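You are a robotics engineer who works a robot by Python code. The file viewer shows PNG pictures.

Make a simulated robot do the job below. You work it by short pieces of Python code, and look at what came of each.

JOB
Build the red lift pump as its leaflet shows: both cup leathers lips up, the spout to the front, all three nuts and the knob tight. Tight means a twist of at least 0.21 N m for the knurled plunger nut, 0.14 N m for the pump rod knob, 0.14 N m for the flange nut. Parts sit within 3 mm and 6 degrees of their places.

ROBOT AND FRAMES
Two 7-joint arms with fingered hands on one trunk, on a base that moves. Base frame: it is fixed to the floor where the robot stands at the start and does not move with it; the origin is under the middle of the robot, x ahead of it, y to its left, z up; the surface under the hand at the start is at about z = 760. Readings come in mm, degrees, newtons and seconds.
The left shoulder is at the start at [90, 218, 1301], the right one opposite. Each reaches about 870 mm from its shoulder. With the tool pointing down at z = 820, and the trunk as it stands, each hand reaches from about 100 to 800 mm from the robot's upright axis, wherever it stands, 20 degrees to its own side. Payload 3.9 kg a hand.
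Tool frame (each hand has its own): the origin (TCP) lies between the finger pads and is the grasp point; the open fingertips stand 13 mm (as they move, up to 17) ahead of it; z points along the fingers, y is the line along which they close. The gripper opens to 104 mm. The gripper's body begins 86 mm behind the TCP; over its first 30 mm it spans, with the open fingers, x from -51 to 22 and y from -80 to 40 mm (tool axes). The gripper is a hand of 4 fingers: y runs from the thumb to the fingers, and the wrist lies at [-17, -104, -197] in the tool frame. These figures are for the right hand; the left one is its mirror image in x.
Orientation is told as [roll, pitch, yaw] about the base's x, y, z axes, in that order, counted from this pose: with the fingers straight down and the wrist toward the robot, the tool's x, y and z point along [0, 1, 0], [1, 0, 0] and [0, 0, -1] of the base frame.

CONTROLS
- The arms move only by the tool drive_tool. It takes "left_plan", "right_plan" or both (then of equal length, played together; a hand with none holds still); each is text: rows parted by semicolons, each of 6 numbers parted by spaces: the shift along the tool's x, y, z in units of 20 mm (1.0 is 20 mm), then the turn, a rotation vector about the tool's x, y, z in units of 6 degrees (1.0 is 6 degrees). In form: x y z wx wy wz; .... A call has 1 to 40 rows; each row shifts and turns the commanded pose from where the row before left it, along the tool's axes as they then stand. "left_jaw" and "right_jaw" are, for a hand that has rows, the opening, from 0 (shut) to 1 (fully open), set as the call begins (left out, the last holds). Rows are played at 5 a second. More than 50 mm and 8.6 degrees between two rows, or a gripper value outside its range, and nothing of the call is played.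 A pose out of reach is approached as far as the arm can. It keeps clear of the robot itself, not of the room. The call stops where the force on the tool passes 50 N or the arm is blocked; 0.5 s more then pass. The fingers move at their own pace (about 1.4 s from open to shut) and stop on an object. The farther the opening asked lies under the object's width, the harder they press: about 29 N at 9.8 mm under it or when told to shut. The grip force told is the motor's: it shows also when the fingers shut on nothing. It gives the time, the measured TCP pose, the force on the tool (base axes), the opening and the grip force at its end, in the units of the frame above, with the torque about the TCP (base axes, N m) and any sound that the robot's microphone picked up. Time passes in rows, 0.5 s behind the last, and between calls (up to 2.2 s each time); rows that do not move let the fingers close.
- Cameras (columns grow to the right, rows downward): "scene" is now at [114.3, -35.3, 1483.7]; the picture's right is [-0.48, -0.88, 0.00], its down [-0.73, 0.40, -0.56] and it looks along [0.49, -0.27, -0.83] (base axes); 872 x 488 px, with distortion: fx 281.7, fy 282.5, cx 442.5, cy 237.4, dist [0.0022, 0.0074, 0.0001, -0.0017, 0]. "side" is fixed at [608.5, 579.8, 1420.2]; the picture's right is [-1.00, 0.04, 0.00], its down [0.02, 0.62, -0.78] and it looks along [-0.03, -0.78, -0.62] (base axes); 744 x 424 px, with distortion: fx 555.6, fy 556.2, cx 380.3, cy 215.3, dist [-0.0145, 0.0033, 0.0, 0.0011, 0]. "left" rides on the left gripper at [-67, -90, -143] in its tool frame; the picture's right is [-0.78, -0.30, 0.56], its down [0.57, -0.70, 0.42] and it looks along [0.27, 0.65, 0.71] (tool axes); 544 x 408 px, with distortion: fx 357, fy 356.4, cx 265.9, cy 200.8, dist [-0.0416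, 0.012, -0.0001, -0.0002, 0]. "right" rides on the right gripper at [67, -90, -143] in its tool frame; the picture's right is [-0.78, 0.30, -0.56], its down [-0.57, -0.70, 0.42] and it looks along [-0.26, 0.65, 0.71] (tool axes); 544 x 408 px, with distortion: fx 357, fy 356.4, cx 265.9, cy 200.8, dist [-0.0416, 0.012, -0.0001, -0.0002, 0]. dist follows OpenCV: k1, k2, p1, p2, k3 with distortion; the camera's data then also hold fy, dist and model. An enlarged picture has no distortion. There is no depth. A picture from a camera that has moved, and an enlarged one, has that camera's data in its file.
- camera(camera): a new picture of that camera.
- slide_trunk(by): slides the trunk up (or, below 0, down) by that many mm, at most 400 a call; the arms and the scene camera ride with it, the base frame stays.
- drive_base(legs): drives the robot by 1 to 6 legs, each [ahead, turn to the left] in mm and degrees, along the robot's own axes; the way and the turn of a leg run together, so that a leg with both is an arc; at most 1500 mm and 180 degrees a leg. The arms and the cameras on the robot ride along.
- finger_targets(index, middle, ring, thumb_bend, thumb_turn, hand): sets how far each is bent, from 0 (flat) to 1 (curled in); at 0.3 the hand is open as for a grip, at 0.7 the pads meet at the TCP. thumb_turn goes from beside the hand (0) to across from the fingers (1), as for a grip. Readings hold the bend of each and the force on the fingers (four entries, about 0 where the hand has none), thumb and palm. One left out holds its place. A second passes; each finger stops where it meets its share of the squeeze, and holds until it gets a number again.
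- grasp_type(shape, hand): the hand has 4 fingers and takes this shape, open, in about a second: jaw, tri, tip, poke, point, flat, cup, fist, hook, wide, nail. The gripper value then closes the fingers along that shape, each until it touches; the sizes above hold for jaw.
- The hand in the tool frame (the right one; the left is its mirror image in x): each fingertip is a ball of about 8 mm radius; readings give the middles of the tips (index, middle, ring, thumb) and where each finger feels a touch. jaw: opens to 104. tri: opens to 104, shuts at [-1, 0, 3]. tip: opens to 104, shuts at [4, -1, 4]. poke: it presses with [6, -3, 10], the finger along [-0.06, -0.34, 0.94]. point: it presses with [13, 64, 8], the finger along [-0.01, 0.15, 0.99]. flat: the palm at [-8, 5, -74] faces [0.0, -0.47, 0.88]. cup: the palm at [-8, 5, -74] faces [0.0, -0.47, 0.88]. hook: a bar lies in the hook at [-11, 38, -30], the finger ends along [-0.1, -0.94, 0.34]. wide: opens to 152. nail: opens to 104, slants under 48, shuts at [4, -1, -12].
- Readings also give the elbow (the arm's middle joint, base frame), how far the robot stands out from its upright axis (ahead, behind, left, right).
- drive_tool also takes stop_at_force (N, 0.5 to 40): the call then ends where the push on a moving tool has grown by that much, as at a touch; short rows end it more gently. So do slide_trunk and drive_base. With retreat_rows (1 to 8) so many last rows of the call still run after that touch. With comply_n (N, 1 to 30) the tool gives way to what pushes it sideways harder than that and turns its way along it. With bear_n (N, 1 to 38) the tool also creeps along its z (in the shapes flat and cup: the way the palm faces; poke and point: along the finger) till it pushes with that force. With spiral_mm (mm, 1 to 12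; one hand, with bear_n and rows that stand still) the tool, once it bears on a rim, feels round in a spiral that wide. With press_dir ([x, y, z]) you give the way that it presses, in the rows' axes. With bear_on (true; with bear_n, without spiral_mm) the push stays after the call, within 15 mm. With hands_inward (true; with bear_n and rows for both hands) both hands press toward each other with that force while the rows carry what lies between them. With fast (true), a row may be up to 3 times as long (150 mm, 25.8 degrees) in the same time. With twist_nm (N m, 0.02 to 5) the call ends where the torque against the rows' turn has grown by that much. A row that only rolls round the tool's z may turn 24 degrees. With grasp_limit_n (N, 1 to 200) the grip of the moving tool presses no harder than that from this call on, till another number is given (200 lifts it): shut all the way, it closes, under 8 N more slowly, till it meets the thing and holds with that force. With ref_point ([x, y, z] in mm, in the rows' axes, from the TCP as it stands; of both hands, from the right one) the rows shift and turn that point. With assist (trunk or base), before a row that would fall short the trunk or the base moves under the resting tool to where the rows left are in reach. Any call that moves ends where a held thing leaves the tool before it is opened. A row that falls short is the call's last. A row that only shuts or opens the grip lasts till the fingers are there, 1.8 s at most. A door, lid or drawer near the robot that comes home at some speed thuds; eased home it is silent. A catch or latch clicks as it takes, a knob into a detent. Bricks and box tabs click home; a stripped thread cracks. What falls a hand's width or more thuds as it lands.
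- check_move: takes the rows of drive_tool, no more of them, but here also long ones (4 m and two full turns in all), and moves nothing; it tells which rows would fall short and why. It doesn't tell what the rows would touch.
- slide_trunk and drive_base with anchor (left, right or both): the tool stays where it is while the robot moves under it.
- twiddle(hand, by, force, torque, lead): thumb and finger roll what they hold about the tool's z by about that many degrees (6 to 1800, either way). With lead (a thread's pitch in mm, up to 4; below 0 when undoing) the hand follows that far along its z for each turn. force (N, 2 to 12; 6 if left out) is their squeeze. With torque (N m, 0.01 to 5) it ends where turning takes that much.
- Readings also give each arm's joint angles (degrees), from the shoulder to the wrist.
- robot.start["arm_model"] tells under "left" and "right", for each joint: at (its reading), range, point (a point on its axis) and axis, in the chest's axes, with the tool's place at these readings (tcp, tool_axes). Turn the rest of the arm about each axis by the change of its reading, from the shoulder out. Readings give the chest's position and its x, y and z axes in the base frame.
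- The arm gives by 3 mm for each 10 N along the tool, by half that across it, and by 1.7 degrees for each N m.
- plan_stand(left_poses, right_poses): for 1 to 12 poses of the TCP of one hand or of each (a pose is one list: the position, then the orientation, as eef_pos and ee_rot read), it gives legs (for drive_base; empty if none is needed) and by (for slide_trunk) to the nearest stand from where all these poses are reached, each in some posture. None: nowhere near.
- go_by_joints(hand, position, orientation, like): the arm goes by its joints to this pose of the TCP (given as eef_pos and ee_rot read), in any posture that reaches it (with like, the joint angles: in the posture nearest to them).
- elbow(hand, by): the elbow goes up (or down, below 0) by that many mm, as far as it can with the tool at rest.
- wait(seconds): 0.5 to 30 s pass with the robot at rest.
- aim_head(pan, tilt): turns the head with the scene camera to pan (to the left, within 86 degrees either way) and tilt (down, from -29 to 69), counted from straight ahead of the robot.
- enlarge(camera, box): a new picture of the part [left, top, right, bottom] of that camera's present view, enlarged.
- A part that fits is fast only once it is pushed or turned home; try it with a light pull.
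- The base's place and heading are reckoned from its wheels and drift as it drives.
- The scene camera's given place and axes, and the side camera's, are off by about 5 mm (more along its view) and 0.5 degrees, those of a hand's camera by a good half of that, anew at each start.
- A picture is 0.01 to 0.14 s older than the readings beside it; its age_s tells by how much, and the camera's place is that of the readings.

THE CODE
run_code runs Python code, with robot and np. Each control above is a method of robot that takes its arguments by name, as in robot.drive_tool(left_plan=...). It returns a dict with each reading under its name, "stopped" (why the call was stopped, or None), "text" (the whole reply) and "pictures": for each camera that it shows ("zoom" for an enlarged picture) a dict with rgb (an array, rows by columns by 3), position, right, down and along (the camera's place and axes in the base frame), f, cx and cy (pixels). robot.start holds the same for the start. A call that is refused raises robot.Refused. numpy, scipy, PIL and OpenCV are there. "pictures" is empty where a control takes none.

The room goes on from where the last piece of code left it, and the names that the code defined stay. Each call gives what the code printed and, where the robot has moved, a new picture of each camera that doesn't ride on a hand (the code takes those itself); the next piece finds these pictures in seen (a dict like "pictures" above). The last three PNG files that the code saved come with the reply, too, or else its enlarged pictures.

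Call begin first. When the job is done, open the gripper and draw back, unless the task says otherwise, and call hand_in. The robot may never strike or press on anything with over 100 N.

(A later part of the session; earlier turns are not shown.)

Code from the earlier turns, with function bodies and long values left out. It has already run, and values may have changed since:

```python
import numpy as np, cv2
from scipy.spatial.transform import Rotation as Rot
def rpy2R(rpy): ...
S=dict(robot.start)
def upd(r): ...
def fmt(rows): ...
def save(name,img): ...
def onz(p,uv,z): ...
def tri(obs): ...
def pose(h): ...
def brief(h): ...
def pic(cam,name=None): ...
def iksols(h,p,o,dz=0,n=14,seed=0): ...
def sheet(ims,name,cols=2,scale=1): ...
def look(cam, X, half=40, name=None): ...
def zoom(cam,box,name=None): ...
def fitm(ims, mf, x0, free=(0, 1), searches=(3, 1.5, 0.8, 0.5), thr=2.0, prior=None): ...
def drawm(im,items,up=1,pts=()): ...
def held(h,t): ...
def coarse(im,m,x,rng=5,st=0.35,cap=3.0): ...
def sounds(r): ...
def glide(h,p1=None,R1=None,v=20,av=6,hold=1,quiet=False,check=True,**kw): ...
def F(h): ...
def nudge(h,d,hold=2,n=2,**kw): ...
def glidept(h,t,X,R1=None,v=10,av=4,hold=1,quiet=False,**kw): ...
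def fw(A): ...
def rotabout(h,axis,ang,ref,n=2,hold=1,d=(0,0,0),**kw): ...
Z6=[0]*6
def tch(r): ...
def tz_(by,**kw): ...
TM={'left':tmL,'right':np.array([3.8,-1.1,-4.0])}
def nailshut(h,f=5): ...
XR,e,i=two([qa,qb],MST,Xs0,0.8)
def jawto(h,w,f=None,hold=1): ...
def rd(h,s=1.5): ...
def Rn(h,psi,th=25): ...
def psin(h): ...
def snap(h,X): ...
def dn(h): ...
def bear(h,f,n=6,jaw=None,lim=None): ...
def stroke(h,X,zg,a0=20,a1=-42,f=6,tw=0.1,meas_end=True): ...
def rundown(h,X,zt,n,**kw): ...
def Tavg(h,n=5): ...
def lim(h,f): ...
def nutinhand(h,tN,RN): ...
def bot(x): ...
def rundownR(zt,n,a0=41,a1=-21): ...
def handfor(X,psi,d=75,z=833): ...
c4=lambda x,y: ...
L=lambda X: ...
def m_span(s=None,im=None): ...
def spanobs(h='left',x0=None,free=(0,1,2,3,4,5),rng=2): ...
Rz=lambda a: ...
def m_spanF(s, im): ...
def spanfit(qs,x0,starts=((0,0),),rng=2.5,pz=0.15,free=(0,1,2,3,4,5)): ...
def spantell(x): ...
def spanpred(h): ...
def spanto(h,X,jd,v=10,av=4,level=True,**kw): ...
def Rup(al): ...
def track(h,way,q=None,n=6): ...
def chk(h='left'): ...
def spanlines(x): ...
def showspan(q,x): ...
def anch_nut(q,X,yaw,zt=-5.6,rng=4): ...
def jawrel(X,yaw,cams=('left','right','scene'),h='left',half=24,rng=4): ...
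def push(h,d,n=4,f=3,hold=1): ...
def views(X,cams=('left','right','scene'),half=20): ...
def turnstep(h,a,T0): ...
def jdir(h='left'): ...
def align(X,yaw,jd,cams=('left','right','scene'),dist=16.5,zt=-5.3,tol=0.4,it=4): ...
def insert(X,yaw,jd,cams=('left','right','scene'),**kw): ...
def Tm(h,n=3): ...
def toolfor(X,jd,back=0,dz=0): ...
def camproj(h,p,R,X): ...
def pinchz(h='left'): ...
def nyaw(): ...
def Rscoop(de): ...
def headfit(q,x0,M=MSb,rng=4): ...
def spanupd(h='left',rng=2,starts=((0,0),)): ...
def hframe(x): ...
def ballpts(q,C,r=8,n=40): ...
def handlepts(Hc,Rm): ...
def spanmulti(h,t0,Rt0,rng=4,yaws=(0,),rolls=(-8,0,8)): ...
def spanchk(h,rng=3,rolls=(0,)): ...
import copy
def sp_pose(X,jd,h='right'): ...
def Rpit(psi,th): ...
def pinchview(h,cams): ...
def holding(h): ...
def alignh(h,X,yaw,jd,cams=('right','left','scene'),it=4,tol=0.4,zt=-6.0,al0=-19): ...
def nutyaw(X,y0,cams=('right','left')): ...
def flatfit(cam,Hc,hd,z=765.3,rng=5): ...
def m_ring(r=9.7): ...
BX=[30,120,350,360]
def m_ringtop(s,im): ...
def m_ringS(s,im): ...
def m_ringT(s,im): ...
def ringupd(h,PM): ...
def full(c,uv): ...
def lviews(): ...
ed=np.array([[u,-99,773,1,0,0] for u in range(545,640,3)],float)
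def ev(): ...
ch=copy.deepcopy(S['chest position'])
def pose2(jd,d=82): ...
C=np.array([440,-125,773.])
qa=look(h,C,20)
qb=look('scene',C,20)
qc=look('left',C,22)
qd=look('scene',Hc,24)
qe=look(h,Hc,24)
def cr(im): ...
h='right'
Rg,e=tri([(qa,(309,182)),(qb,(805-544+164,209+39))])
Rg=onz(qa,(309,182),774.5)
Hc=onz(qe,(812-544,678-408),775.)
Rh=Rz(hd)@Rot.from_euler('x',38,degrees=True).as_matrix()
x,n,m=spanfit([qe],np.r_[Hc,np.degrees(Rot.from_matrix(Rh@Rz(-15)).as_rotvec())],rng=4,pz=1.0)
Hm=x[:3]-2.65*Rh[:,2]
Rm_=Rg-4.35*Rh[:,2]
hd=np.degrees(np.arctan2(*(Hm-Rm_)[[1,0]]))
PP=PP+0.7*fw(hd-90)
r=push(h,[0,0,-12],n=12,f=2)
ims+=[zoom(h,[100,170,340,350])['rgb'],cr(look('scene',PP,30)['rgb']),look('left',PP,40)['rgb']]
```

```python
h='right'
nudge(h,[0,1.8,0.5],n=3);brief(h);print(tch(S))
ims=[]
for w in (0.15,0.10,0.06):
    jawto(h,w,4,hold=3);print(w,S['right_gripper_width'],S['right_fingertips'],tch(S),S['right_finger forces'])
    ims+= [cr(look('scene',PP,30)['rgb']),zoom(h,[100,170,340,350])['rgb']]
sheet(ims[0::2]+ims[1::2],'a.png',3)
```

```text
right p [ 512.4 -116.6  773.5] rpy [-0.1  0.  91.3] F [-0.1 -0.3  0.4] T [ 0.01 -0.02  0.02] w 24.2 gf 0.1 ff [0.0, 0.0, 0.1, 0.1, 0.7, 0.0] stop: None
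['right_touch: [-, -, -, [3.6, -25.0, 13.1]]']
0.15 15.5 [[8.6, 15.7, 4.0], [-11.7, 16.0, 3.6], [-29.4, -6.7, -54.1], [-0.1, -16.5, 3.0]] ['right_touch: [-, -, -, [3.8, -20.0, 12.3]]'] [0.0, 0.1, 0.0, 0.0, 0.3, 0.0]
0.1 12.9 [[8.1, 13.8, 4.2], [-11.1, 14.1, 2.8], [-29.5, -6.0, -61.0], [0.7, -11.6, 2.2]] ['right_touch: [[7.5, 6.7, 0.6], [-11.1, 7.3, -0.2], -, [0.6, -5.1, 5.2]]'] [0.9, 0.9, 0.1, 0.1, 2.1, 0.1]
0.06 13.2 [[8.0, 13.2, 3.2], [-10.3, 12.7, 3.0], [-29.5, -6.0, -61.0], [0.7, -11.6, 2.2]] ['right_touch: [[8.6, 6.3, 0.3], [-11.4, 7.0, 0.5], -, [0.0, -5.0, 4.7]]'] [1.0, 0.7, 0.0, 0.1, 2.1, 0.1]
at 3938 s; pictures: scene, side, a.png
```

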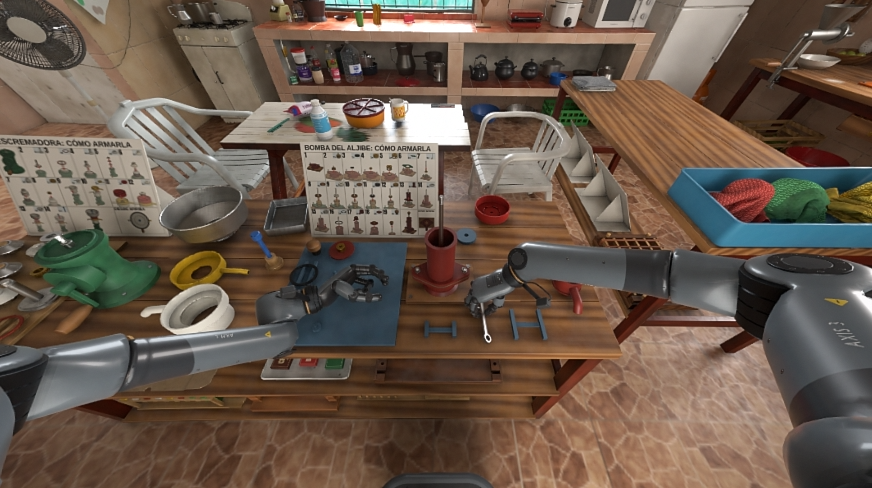

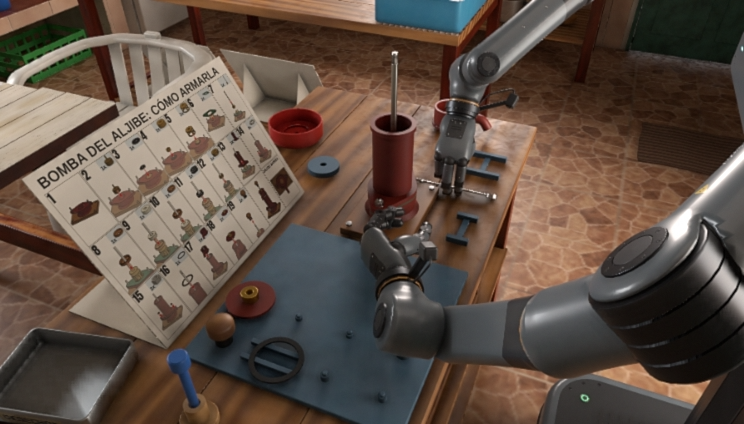

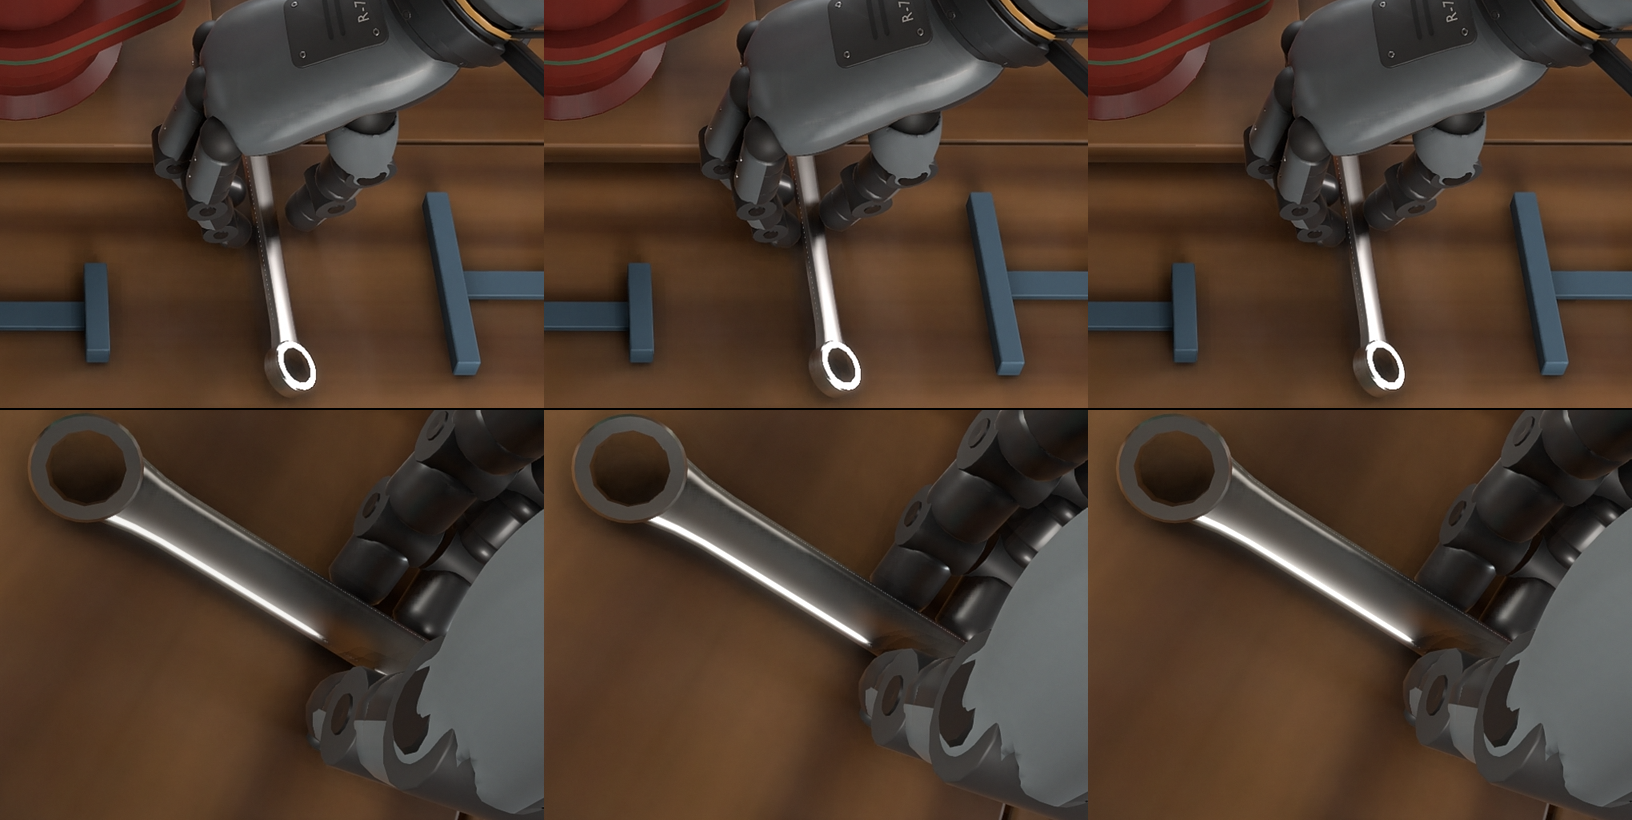

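```python
h='right'
jawto(h,0.17,4,hold=2)
r=rotabout(h,fw(hd),-8,[0,14,12],n=4,hold=2,d=[0,0.5,0],stop_at_force=3);brief(h);print(tch(S))
ims=[]
for w in (0.10,0.06,0.02):
    jawto(h,w,4,hold=3);print(w,S['right_gripper_width'],S['right_fingertips'],tch(S),S['right_finger forces'])
    ims+= [cr(look('scene',PP,30)['rgb']),zoom(h,[100,170,340,350])['rgb']]
sheet(ims[0::2]+ims[1::2],'a.png',3)
```

```text
right p [ 511.7 -113.4  775.5] rpy [ 0.2  7.9 91.3] F [-0.6  0.1 -0.9] T [0.03 0.03 0.01] w 17.1 gf 0.0 ff [0.2, 0.1, 0.1, 0.0, 0.1, 0.1] stop: None
['right_touch: [[12.8, 16.8, 12.8], -, -, -]']
0.1 8.3 [[7.9, 12.3, 3.8], [-10.4, 13.1, 3.9], [-30.0, -7.2, -54.0], [-0.2, -14.1, 2.3]] [] [0.0, 0.0, 0.0, 0.0, 0.0, 0.1]
0.06 4.8 [[7.1, 11.0, 4.1], [-11.2, 11.0, 3.6], [-30.0, -7.2, -54.0], [-0.1, -12.3, 3.3]] [] [0.1, 0.2, 0.1, 0.0, 0.1, 0.0]
0.02 4.6 [[7.1, 7.0, 2.5], [-10.5, 7.5, 2.2], [-29.2, -6.1, -60.1], [-0.1, -7.1, 1.2]] ['right_touch: [[6.2, 2.1, 5.6], -, -, -]'] [0.6, 0.3, 0.0, 0.0, 0.1, 0.0]
at 3944 s; pictures: scene, side, a.png
```

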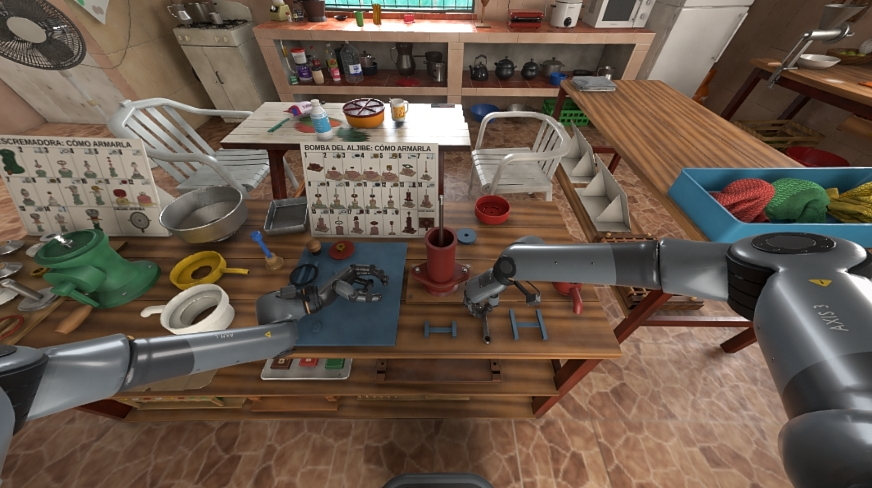

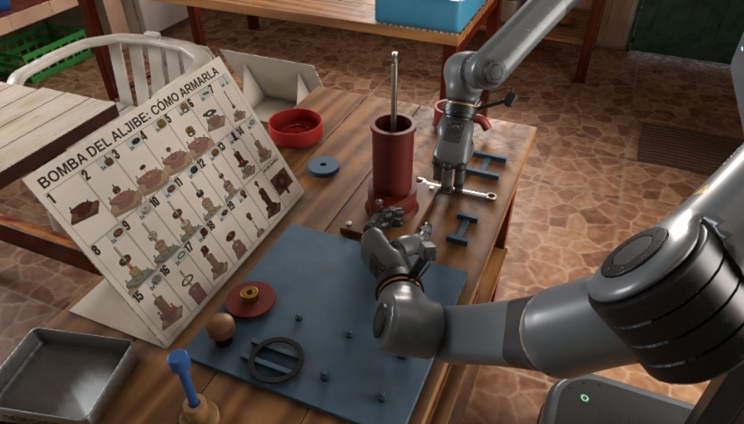

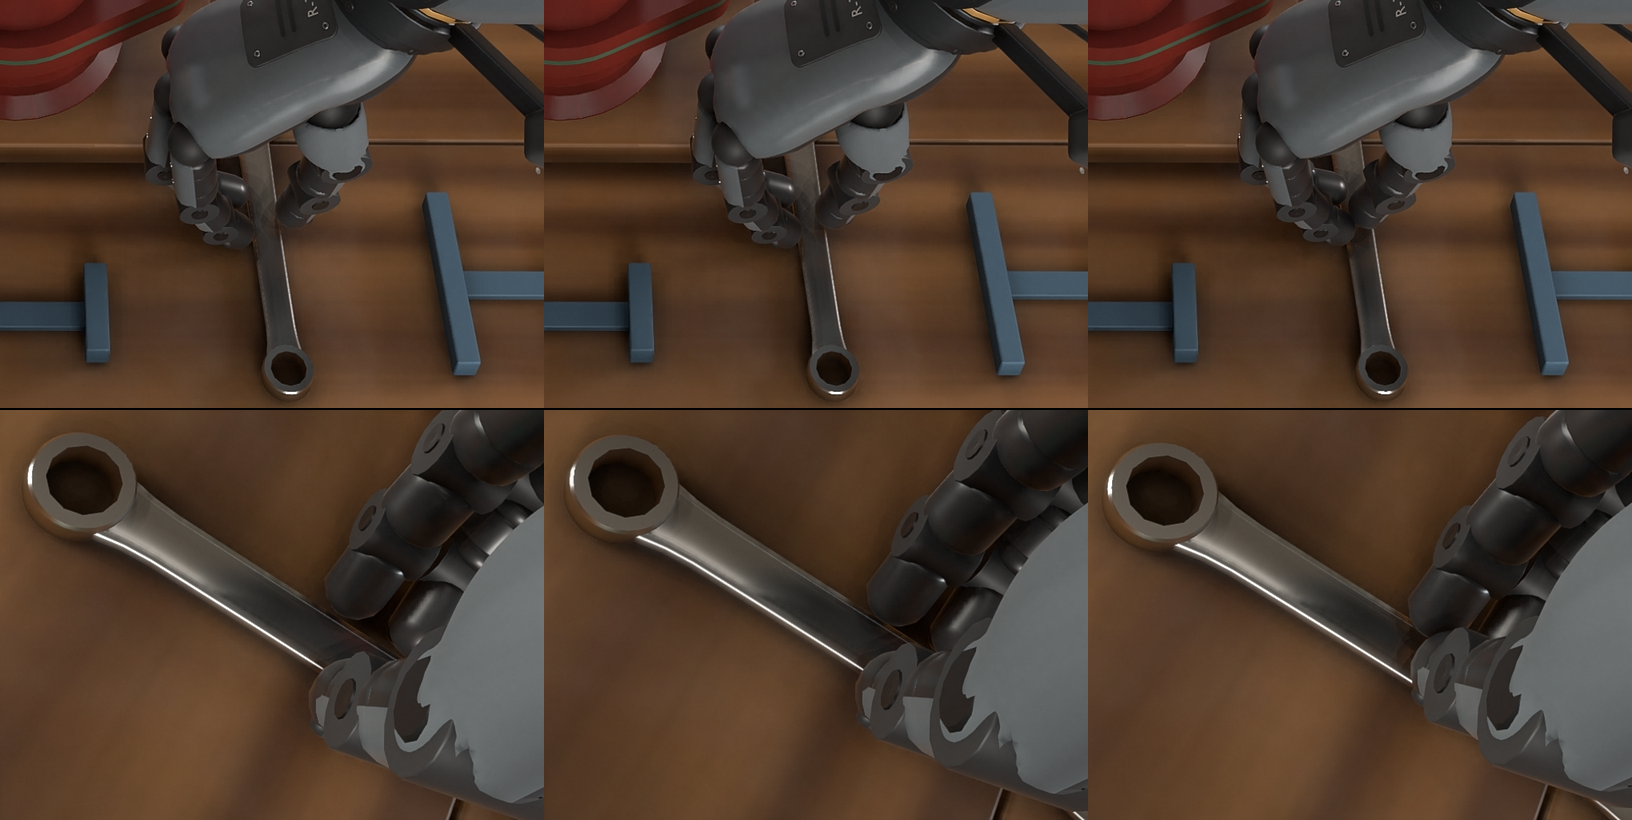

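```python
h='right'
jawto(h,0.2,4,hold=1)
glide(h,[505,-118,800],[0,0,91],v=6,av=3,quiet=True);glide(h,[480,-122,815],[0,0,90],v=8,av=3,quiet=True)
r=upd(robot.grasp_type(shape='nail',hand=h));jawto(h,0.25,5,hold=3)
def flatboth(h,C,Hc):
    qa=look(h,C,20);x0=coarse(qa,m_ringT(0,qa)*[0.97,0.97,1,1,1,1],np.r_[C,0,0,0],9)
    xr,n,m=fitm([qa],m_ringT(0,qa)*[0.97,0.97,1,1,1,1],x0,searches=(1.2,.8,.5));print('ring',xr[:3].round(1),n,m)
    hd=np.degrees(np.arctan2(*(Hc-xr[:3])[[1,0]]));x,im=flatfit(h,Hc,hd,z=Hc[2],rng=9)
    print('length',np.linalg.norm(x[:3]-xr[:3]))
    return xr[:3],x[:3],[drawm(qa,[(m_ringT(0,qa),xr)]),im]
Rg,Hc,ims=flatboth(h,np.array([441,-119,769.5]),np.array([591,-116,766.]))
ims.append(drawm(look(h,[570,-101,773],30),[(ed,np.zeros(6))]))
sheet(ims,'a.png',3)
```

```text
ring [ 441.2 -120.1  769.5] 43 0.19
  head [ 591.6 -117.7  766. ] handle dir 1.1 21 0.02
length 150.41820140003992
at 3952 s; pictures: scene, side, a.png
```

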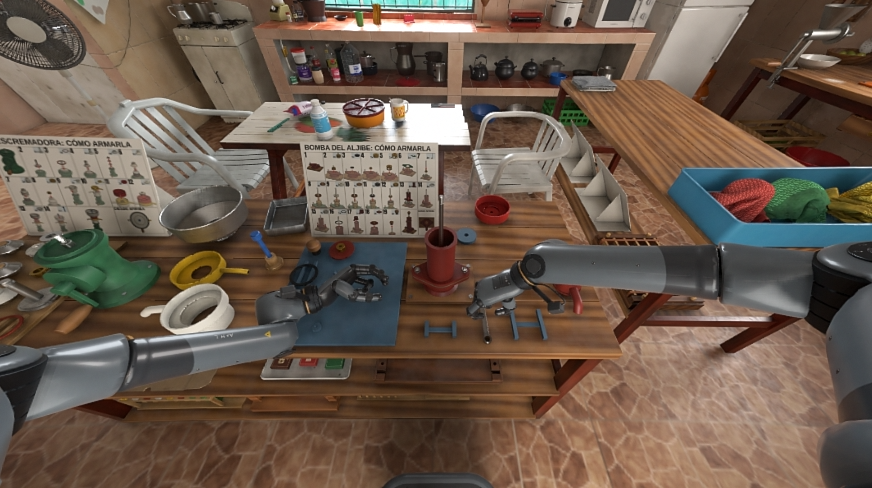

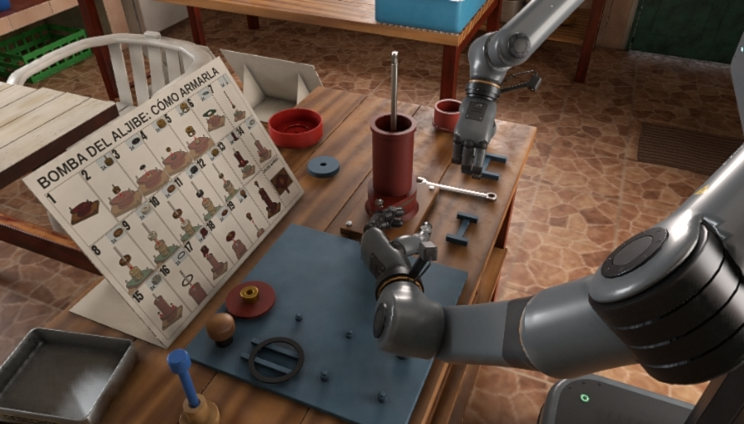

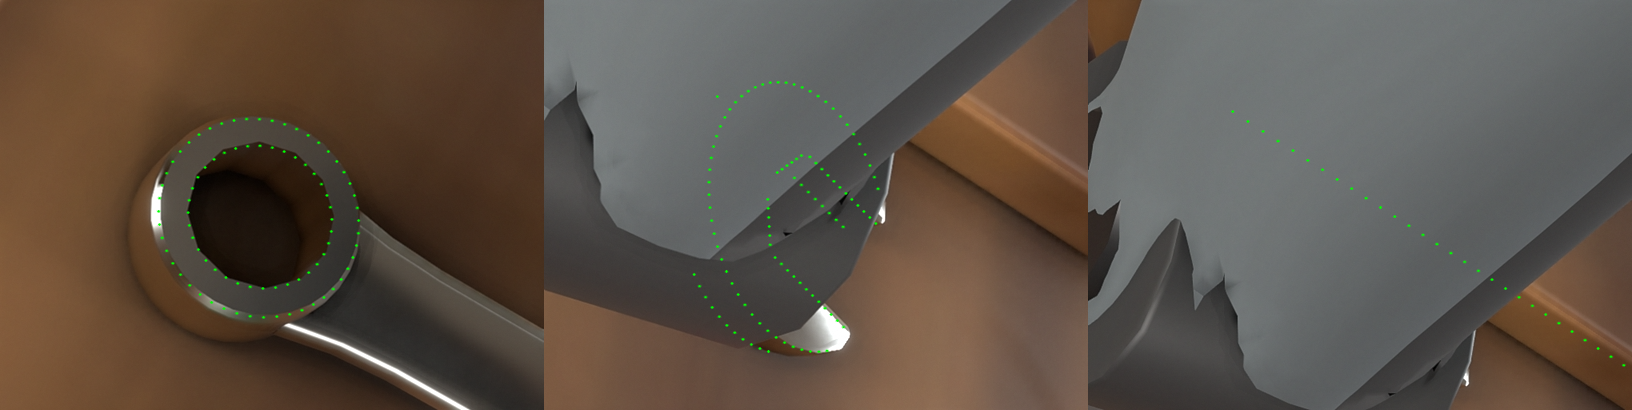

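```python
h='right';ims=[]
def nailpick(h,Rg,hd,L=79.5,psi=None):
    G=np.r_[Rg[:2]+L*fw(hd)[:2],760.]
    glidept(h,TM[h],G+[0,0,20],rpy2R([0,0,psi]),v=8,av=3)
    glidept(h,TM[h],G+[0,0,7],v=4,stop_at_force=2)
    r=upd(robot.drive_tool(**{h+'_plan':fmt([Z6]*10)},bear_n=3));print(tch(r),held(h,TM[h]),G)
    im=cr(look('scene',G,30)['rgb'])
    nailshut(h,5);jawto(h,0.0,5,hold=4);print(tch(S),S[h+'_finger forces'])
    return G,im
G,im=nailpick(h,Rg,1.0,psi=79.3);ims.append(im)
tz_(16);brief(h);print(tch(S),S['right_fingertips'])
PM=np.array([4.2,-3.6,-6.3])
ims+=[cr(look('side',G,70)['rgb']),zoom(h,BX)['rgb'],look('left',G,85)['rgb']]
sheet(ims,'a.png',2)
```

```text
at [ 519.5 -120.2  780.5] F [ 0.2  0.6 -0.5] [60.7, 56.1, -90.1, 94.9, 105.9, -28.4, -46.7] 
  at [ 521.9 -118.6  767.6] F [-0.4  0.2 -0.8] [60.0, 53.7, -90.6, 91.7, 107.3, -27.8, -49.0] 
['right_touch: [[10.7, 16.5, -4.3], -, -, [5.4, -16.6, -4.6]]'] [ 522.07 -117.5   759.02] [ 520.69 -118.68  760.  ]
right p [ 528.4 -116.8  756.1] rpy [ 0.3 -0.1 79.2] F [-0.5  0.9  2.5] T [-0.    0.03 -0.01] w 8.2 gf 5.3 ff [3.6, 0.0, 0.0, 0.0, 2.4, 0.1] stop: None
   ['right_touch: [[7.2, 4.5, -7.1], -, -, [2.1, -9.5, -7.8]]'] [[7.9, 9.0, -10.8], [-10.5, -3.1, -45.2], [-30.3, -7.4, -54.2], [1.4, -16.7, -13.3]]
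['right_touch: [[7.2, 3.4, -9.6], -, -, [2.9, -9.4, -9.3]]'] [4.7, 0.1, 0.0, 0.1, 4.1, 0.0]
right p [ 528.6 -117.8  770.4] rpy [ 0.3  0.  79.2] F [-0.3 -0.  -0.3] T [0.02 0.04 0.  ] w 6.4 gf 4.9 ff [3.6, 0.0, 0.0, 0.0, 3.5, 0.0] stop: None
['right_touch: [[5.0, 1.5, -8.0], -, -, [3.0, -10.2, -4.7]]'] [[8.5, 6.9, -12.4], [-11.0, -3.0, -54.9], [-29.5, -5.8, -61.9], [-0.1, -14.8, -12.9]]
at 3961 s; pictures: scene, side, a.png
```

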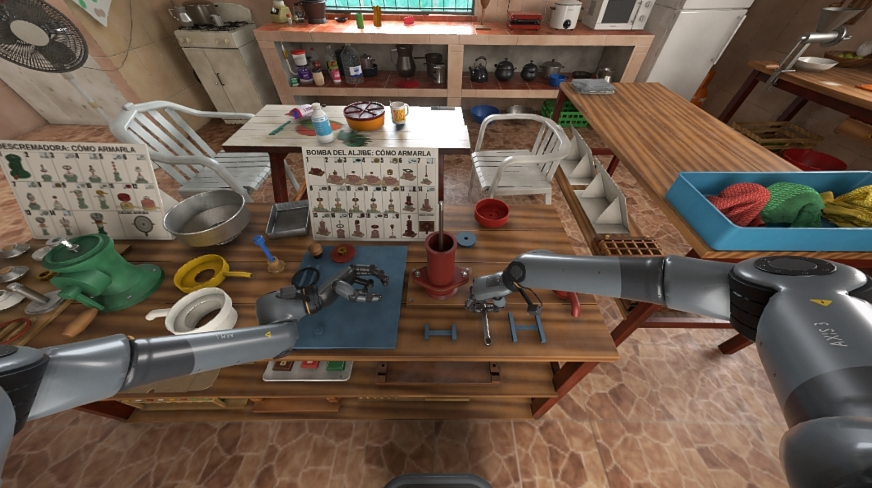

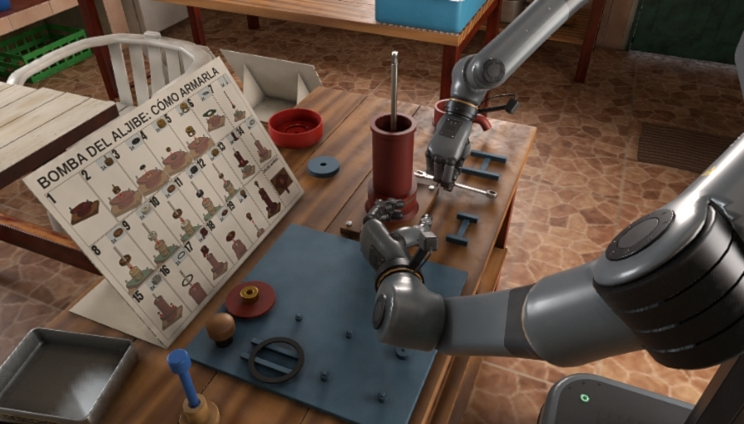

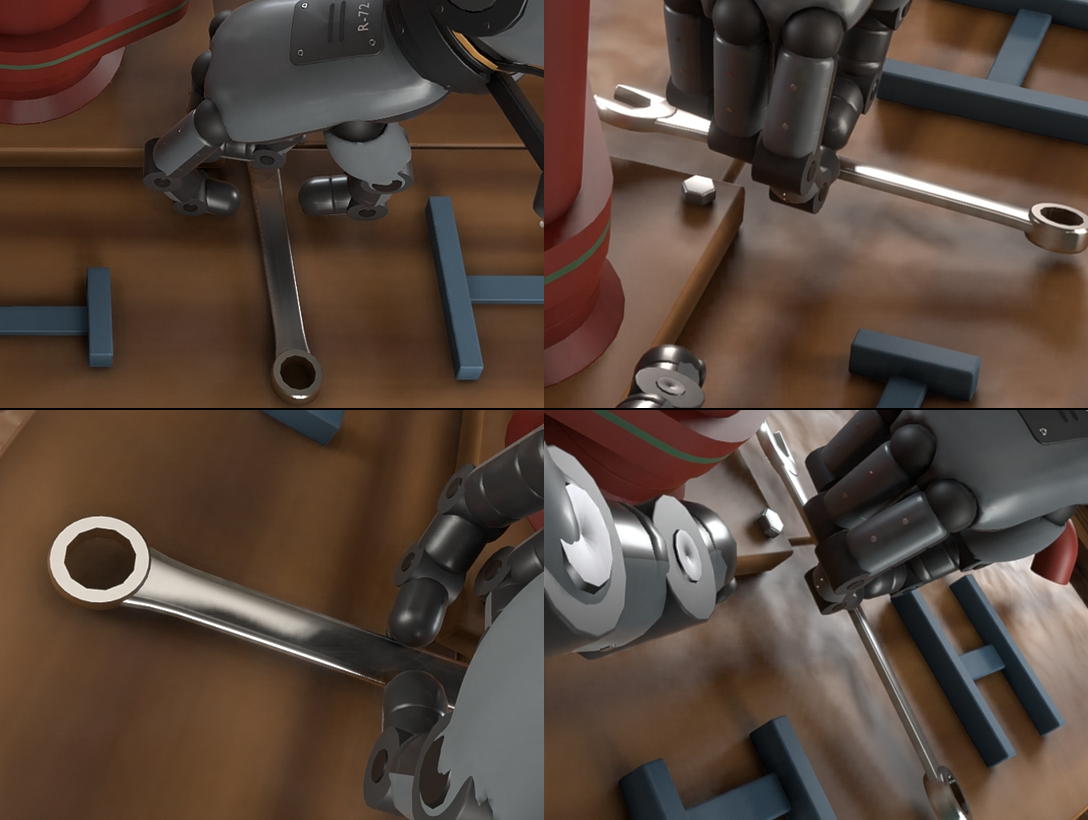

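```python
h='right';X=np.array([586,-105,778.])
glidept(h,PM,[522,-120,779],rpy2R([3.6,-20.7,90]),v=4,av=2.5);print(tch(S),S['right_finger forces'])
ims=ev()+lviews()
sheet([cv2.resize(i,(543,408)) for i in ims],'a.png',3)
```

```text
at [ 520.8 -119.4  777.6] F [ 0.3 -0.1 -1.4] [42.6, 45.3, -62.5, 69.3, 131.8, -55.1, -92.7] 
['right_touch: [[6.1, 1.8, -8.1], -, -, [0.7, -9.5, -4.8]]'] [4.6, 0.1, 0.1, 0.1, 4.6, 0.0]
at 3965 s; pictures: scene, side, a.png
```

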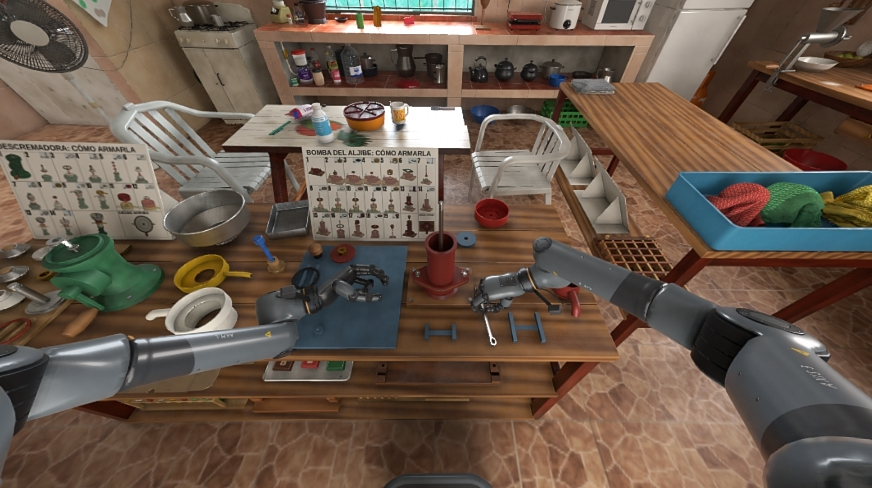

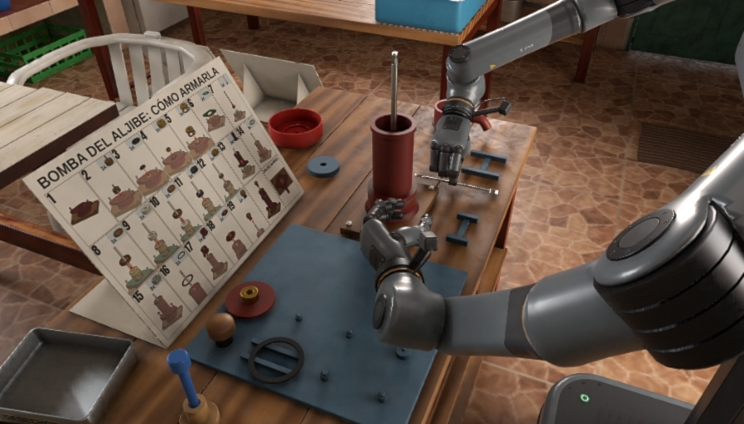

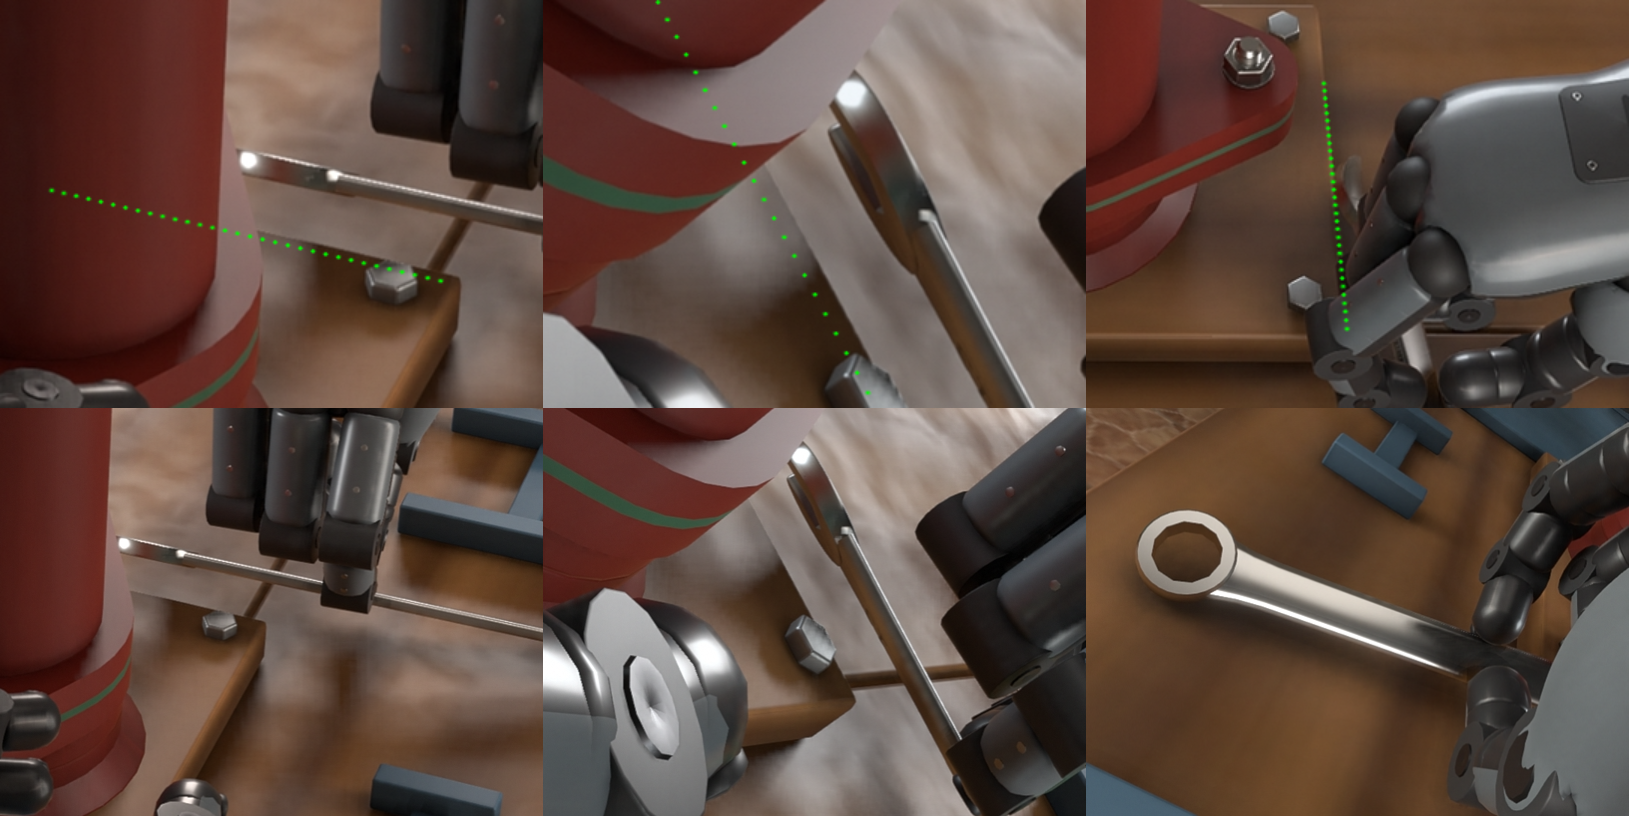

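```python
h='right';ims=[]
nudge(h,[0,4,-2],n=4);print(held(h,PM),tch(S),S['right_finger forces'],F(h));ims+=ev()
r=push(h,[0,0,-4],n=8,f=1.5);print(held(h,PM),tch(S),S['right_finger forces'],F(h));ims+=ev()
sheet(ims,'a.png',3)
```

```text
[ 520.49 -116.04  777.45] ['right_touch: [[5.8, 1.9, -8.0], -, -, [0.7, -9.9, -5.2]]'] [4.7, 0.0, 0.1, 0.0, 4.4, 0.1] [-0.04 -0.09 -0.78]
right p [ 524.2 -110.6  768.7] rpy [  3.3 -20.6  89.9] F [-1.   0.4  0.4] T [0.01 0.06 0.04] w 6.1 gf 5.1 ff [6.4, 0.0, 0.0, 0.0, 5.1, 0.1] stop: None
[ 520.34 -116.21  773.55] ['right_touch: [[4.8, 3.9, -6.5], -, -, [2.4, -9.6, -6.3]]'] [6.4, 0.0, 0.0, 0.0, 5.1, 0.1] [-0.96  0.45  0.4 ]
at 3968 s; pictures: scene, side, a.png
```

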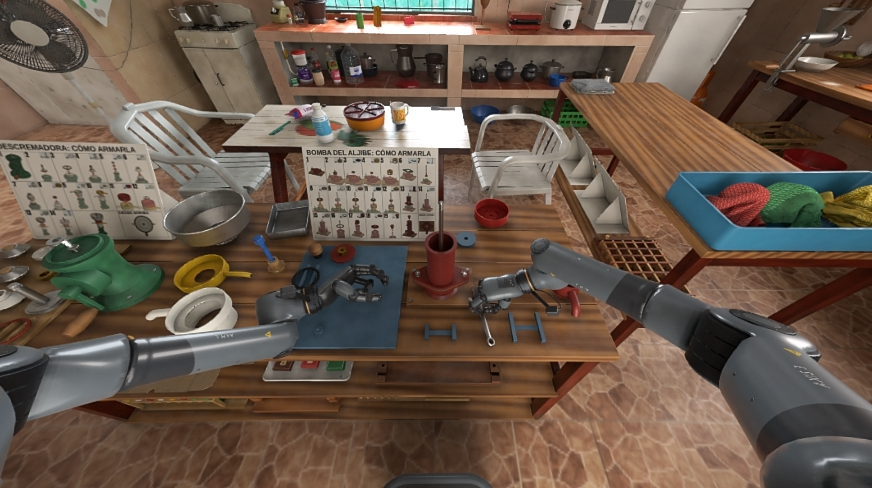

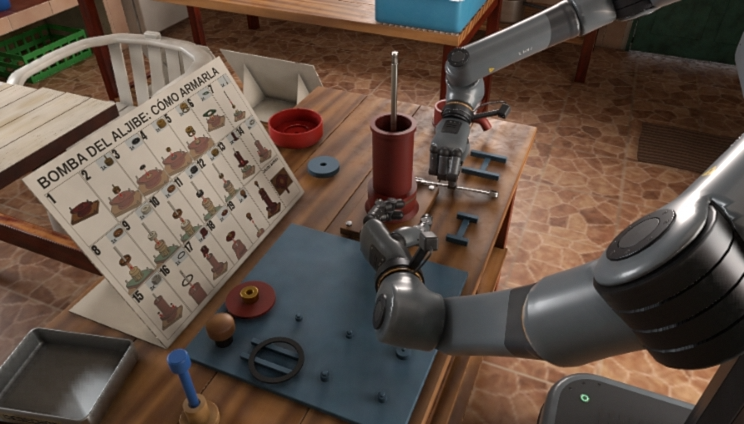

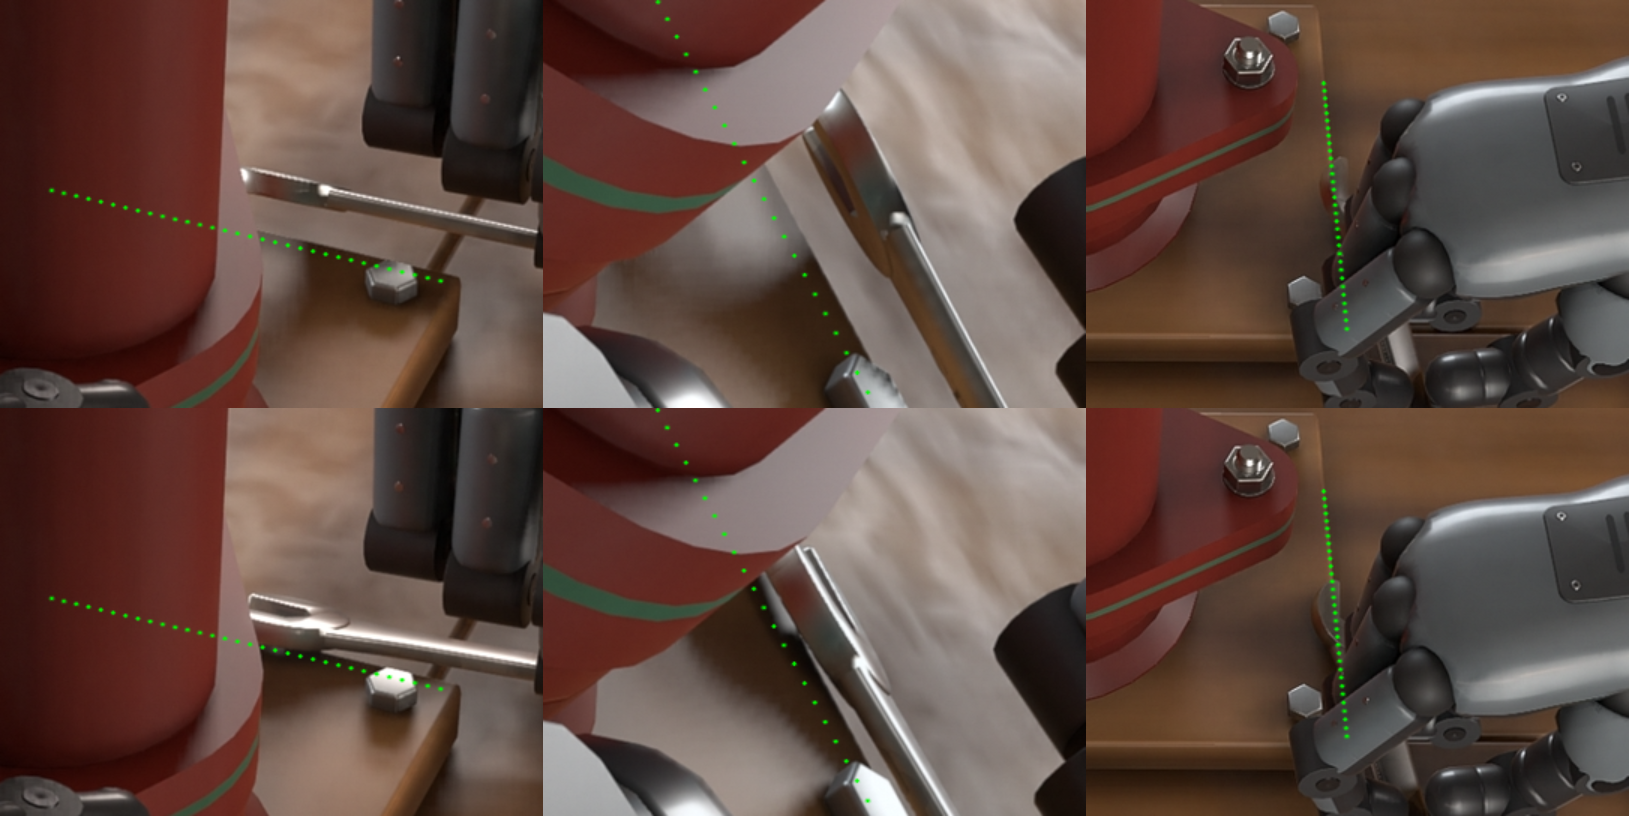

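```python
h='right';ims=[]
tz_(2.5);print(held(h,PM),tch(S),S['right_finger forces'],F(h));ims+=ev()
upd(robot.wait(seconds=3));print(held(h,PM),tch(S),S['right_finger forces'],F(h));ims+=ev()
sheet(ims,'a.png',3)
```

```text
[ 521.03 -116.78  776.05] ['right_touch: [[5.3, 4.6, -5.5], -, -, [3.6, -9.7, -5.3]]'] [6.1, 0.0, 0.0, 0.0, 4.9, 0.0] [-0.53  0.2  -0.9 ]
[ 520.98 -116.91  776.05] ['right_touch: [[4.6, 4.3, -5.2], -, -, [1.5, -9.0, -5.6]]'] [4.8, 0.1, 0.1, 0.1, 3.8, 0.0] [-0.03 -0.08 -0.72]
at 3972 s; pictures: scene, side, a.png
```

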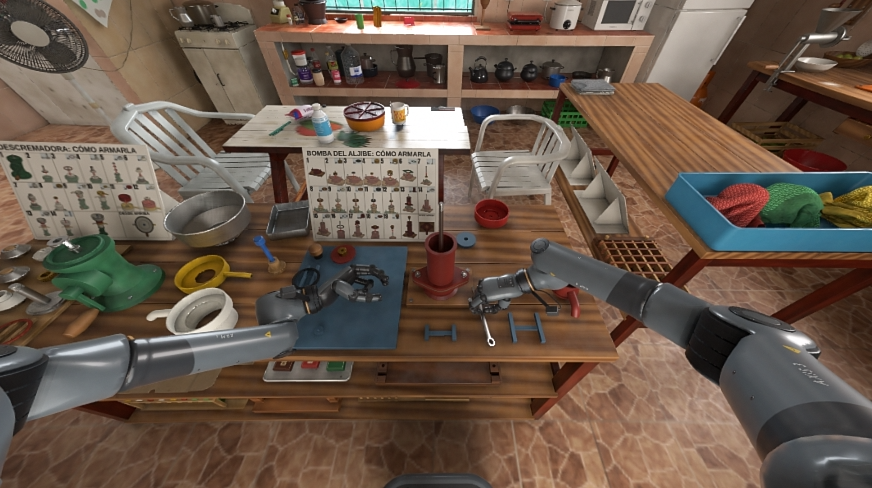

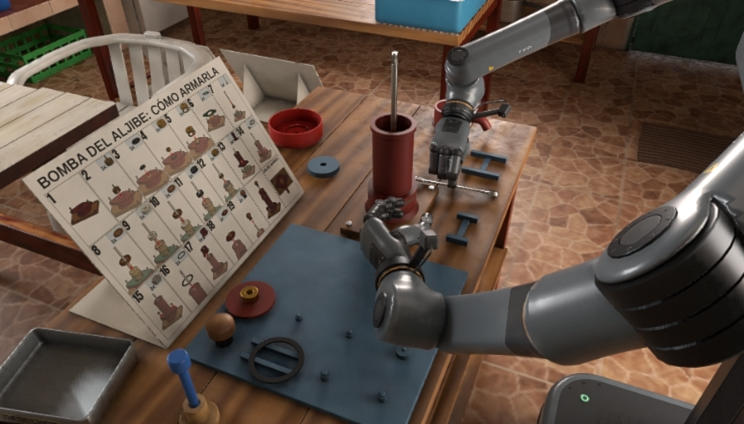

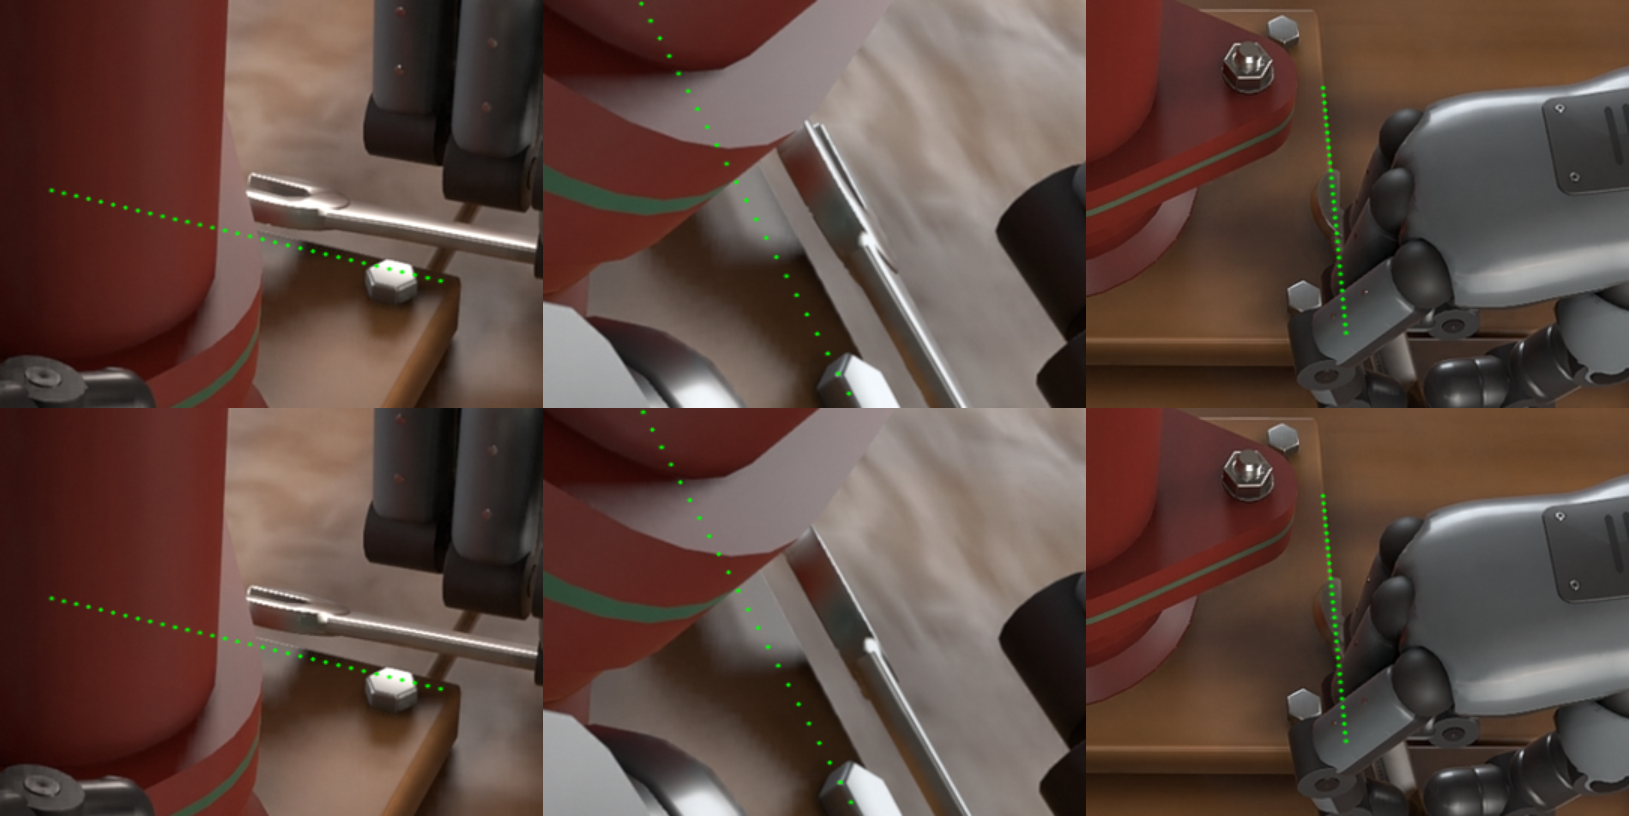

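```python
h='right';ims=[]
r=rotabout(h,fw(8),7,PM,n=5,hold=1,d=[0,0,-0.5],stop_at_force=1.5);brief(h);print(held(h,PM),tch(S));ims+=ev()
R=pose(h)[1]
r=upd(robot.drive_tool(right_plan=fmt([np.r_[R.T@np.array([0,1.0,0.8])/20,0,0,0]]*2+[Z6]*3),right_jaw=0.16));sounds(r);brief(h);print(tch(S))
ims+=ev()
sheet(ims,'a.png',3)
```

```text
right p [ 524.2 -110.2  771.9] rpy [  4.3 -27.9  89.4] F [ 0.  -0.3 -0.9] T [-0.03  0.03  0.03] w 5.4 gf 5.5 ff [5.5, 0.1, 0.0, 0.2, 4.3, 0.0] stop: None
[ 520.37 -116.47  776.05] ['right_touch: [[5.1, 3.7, -6.8], -, -, [-0.9, -8.5, -4.8]]']
right p [ 523.8 -107.1  772.3] rpy [  4.3 -27.8  89.4] F [-0.2 -0.1 -0.1] T [ 0.03 -0.04 -0.01] w 16.9 gf 0.1 ff [0.0, 0.0, 0.1, 0.2, 0.3, 0.0] stop: None
['right_touch: [-, -, -, [-5.2, -10.8, -5.3]]']
at 3974 s; pictures: scene, side, a.png
```

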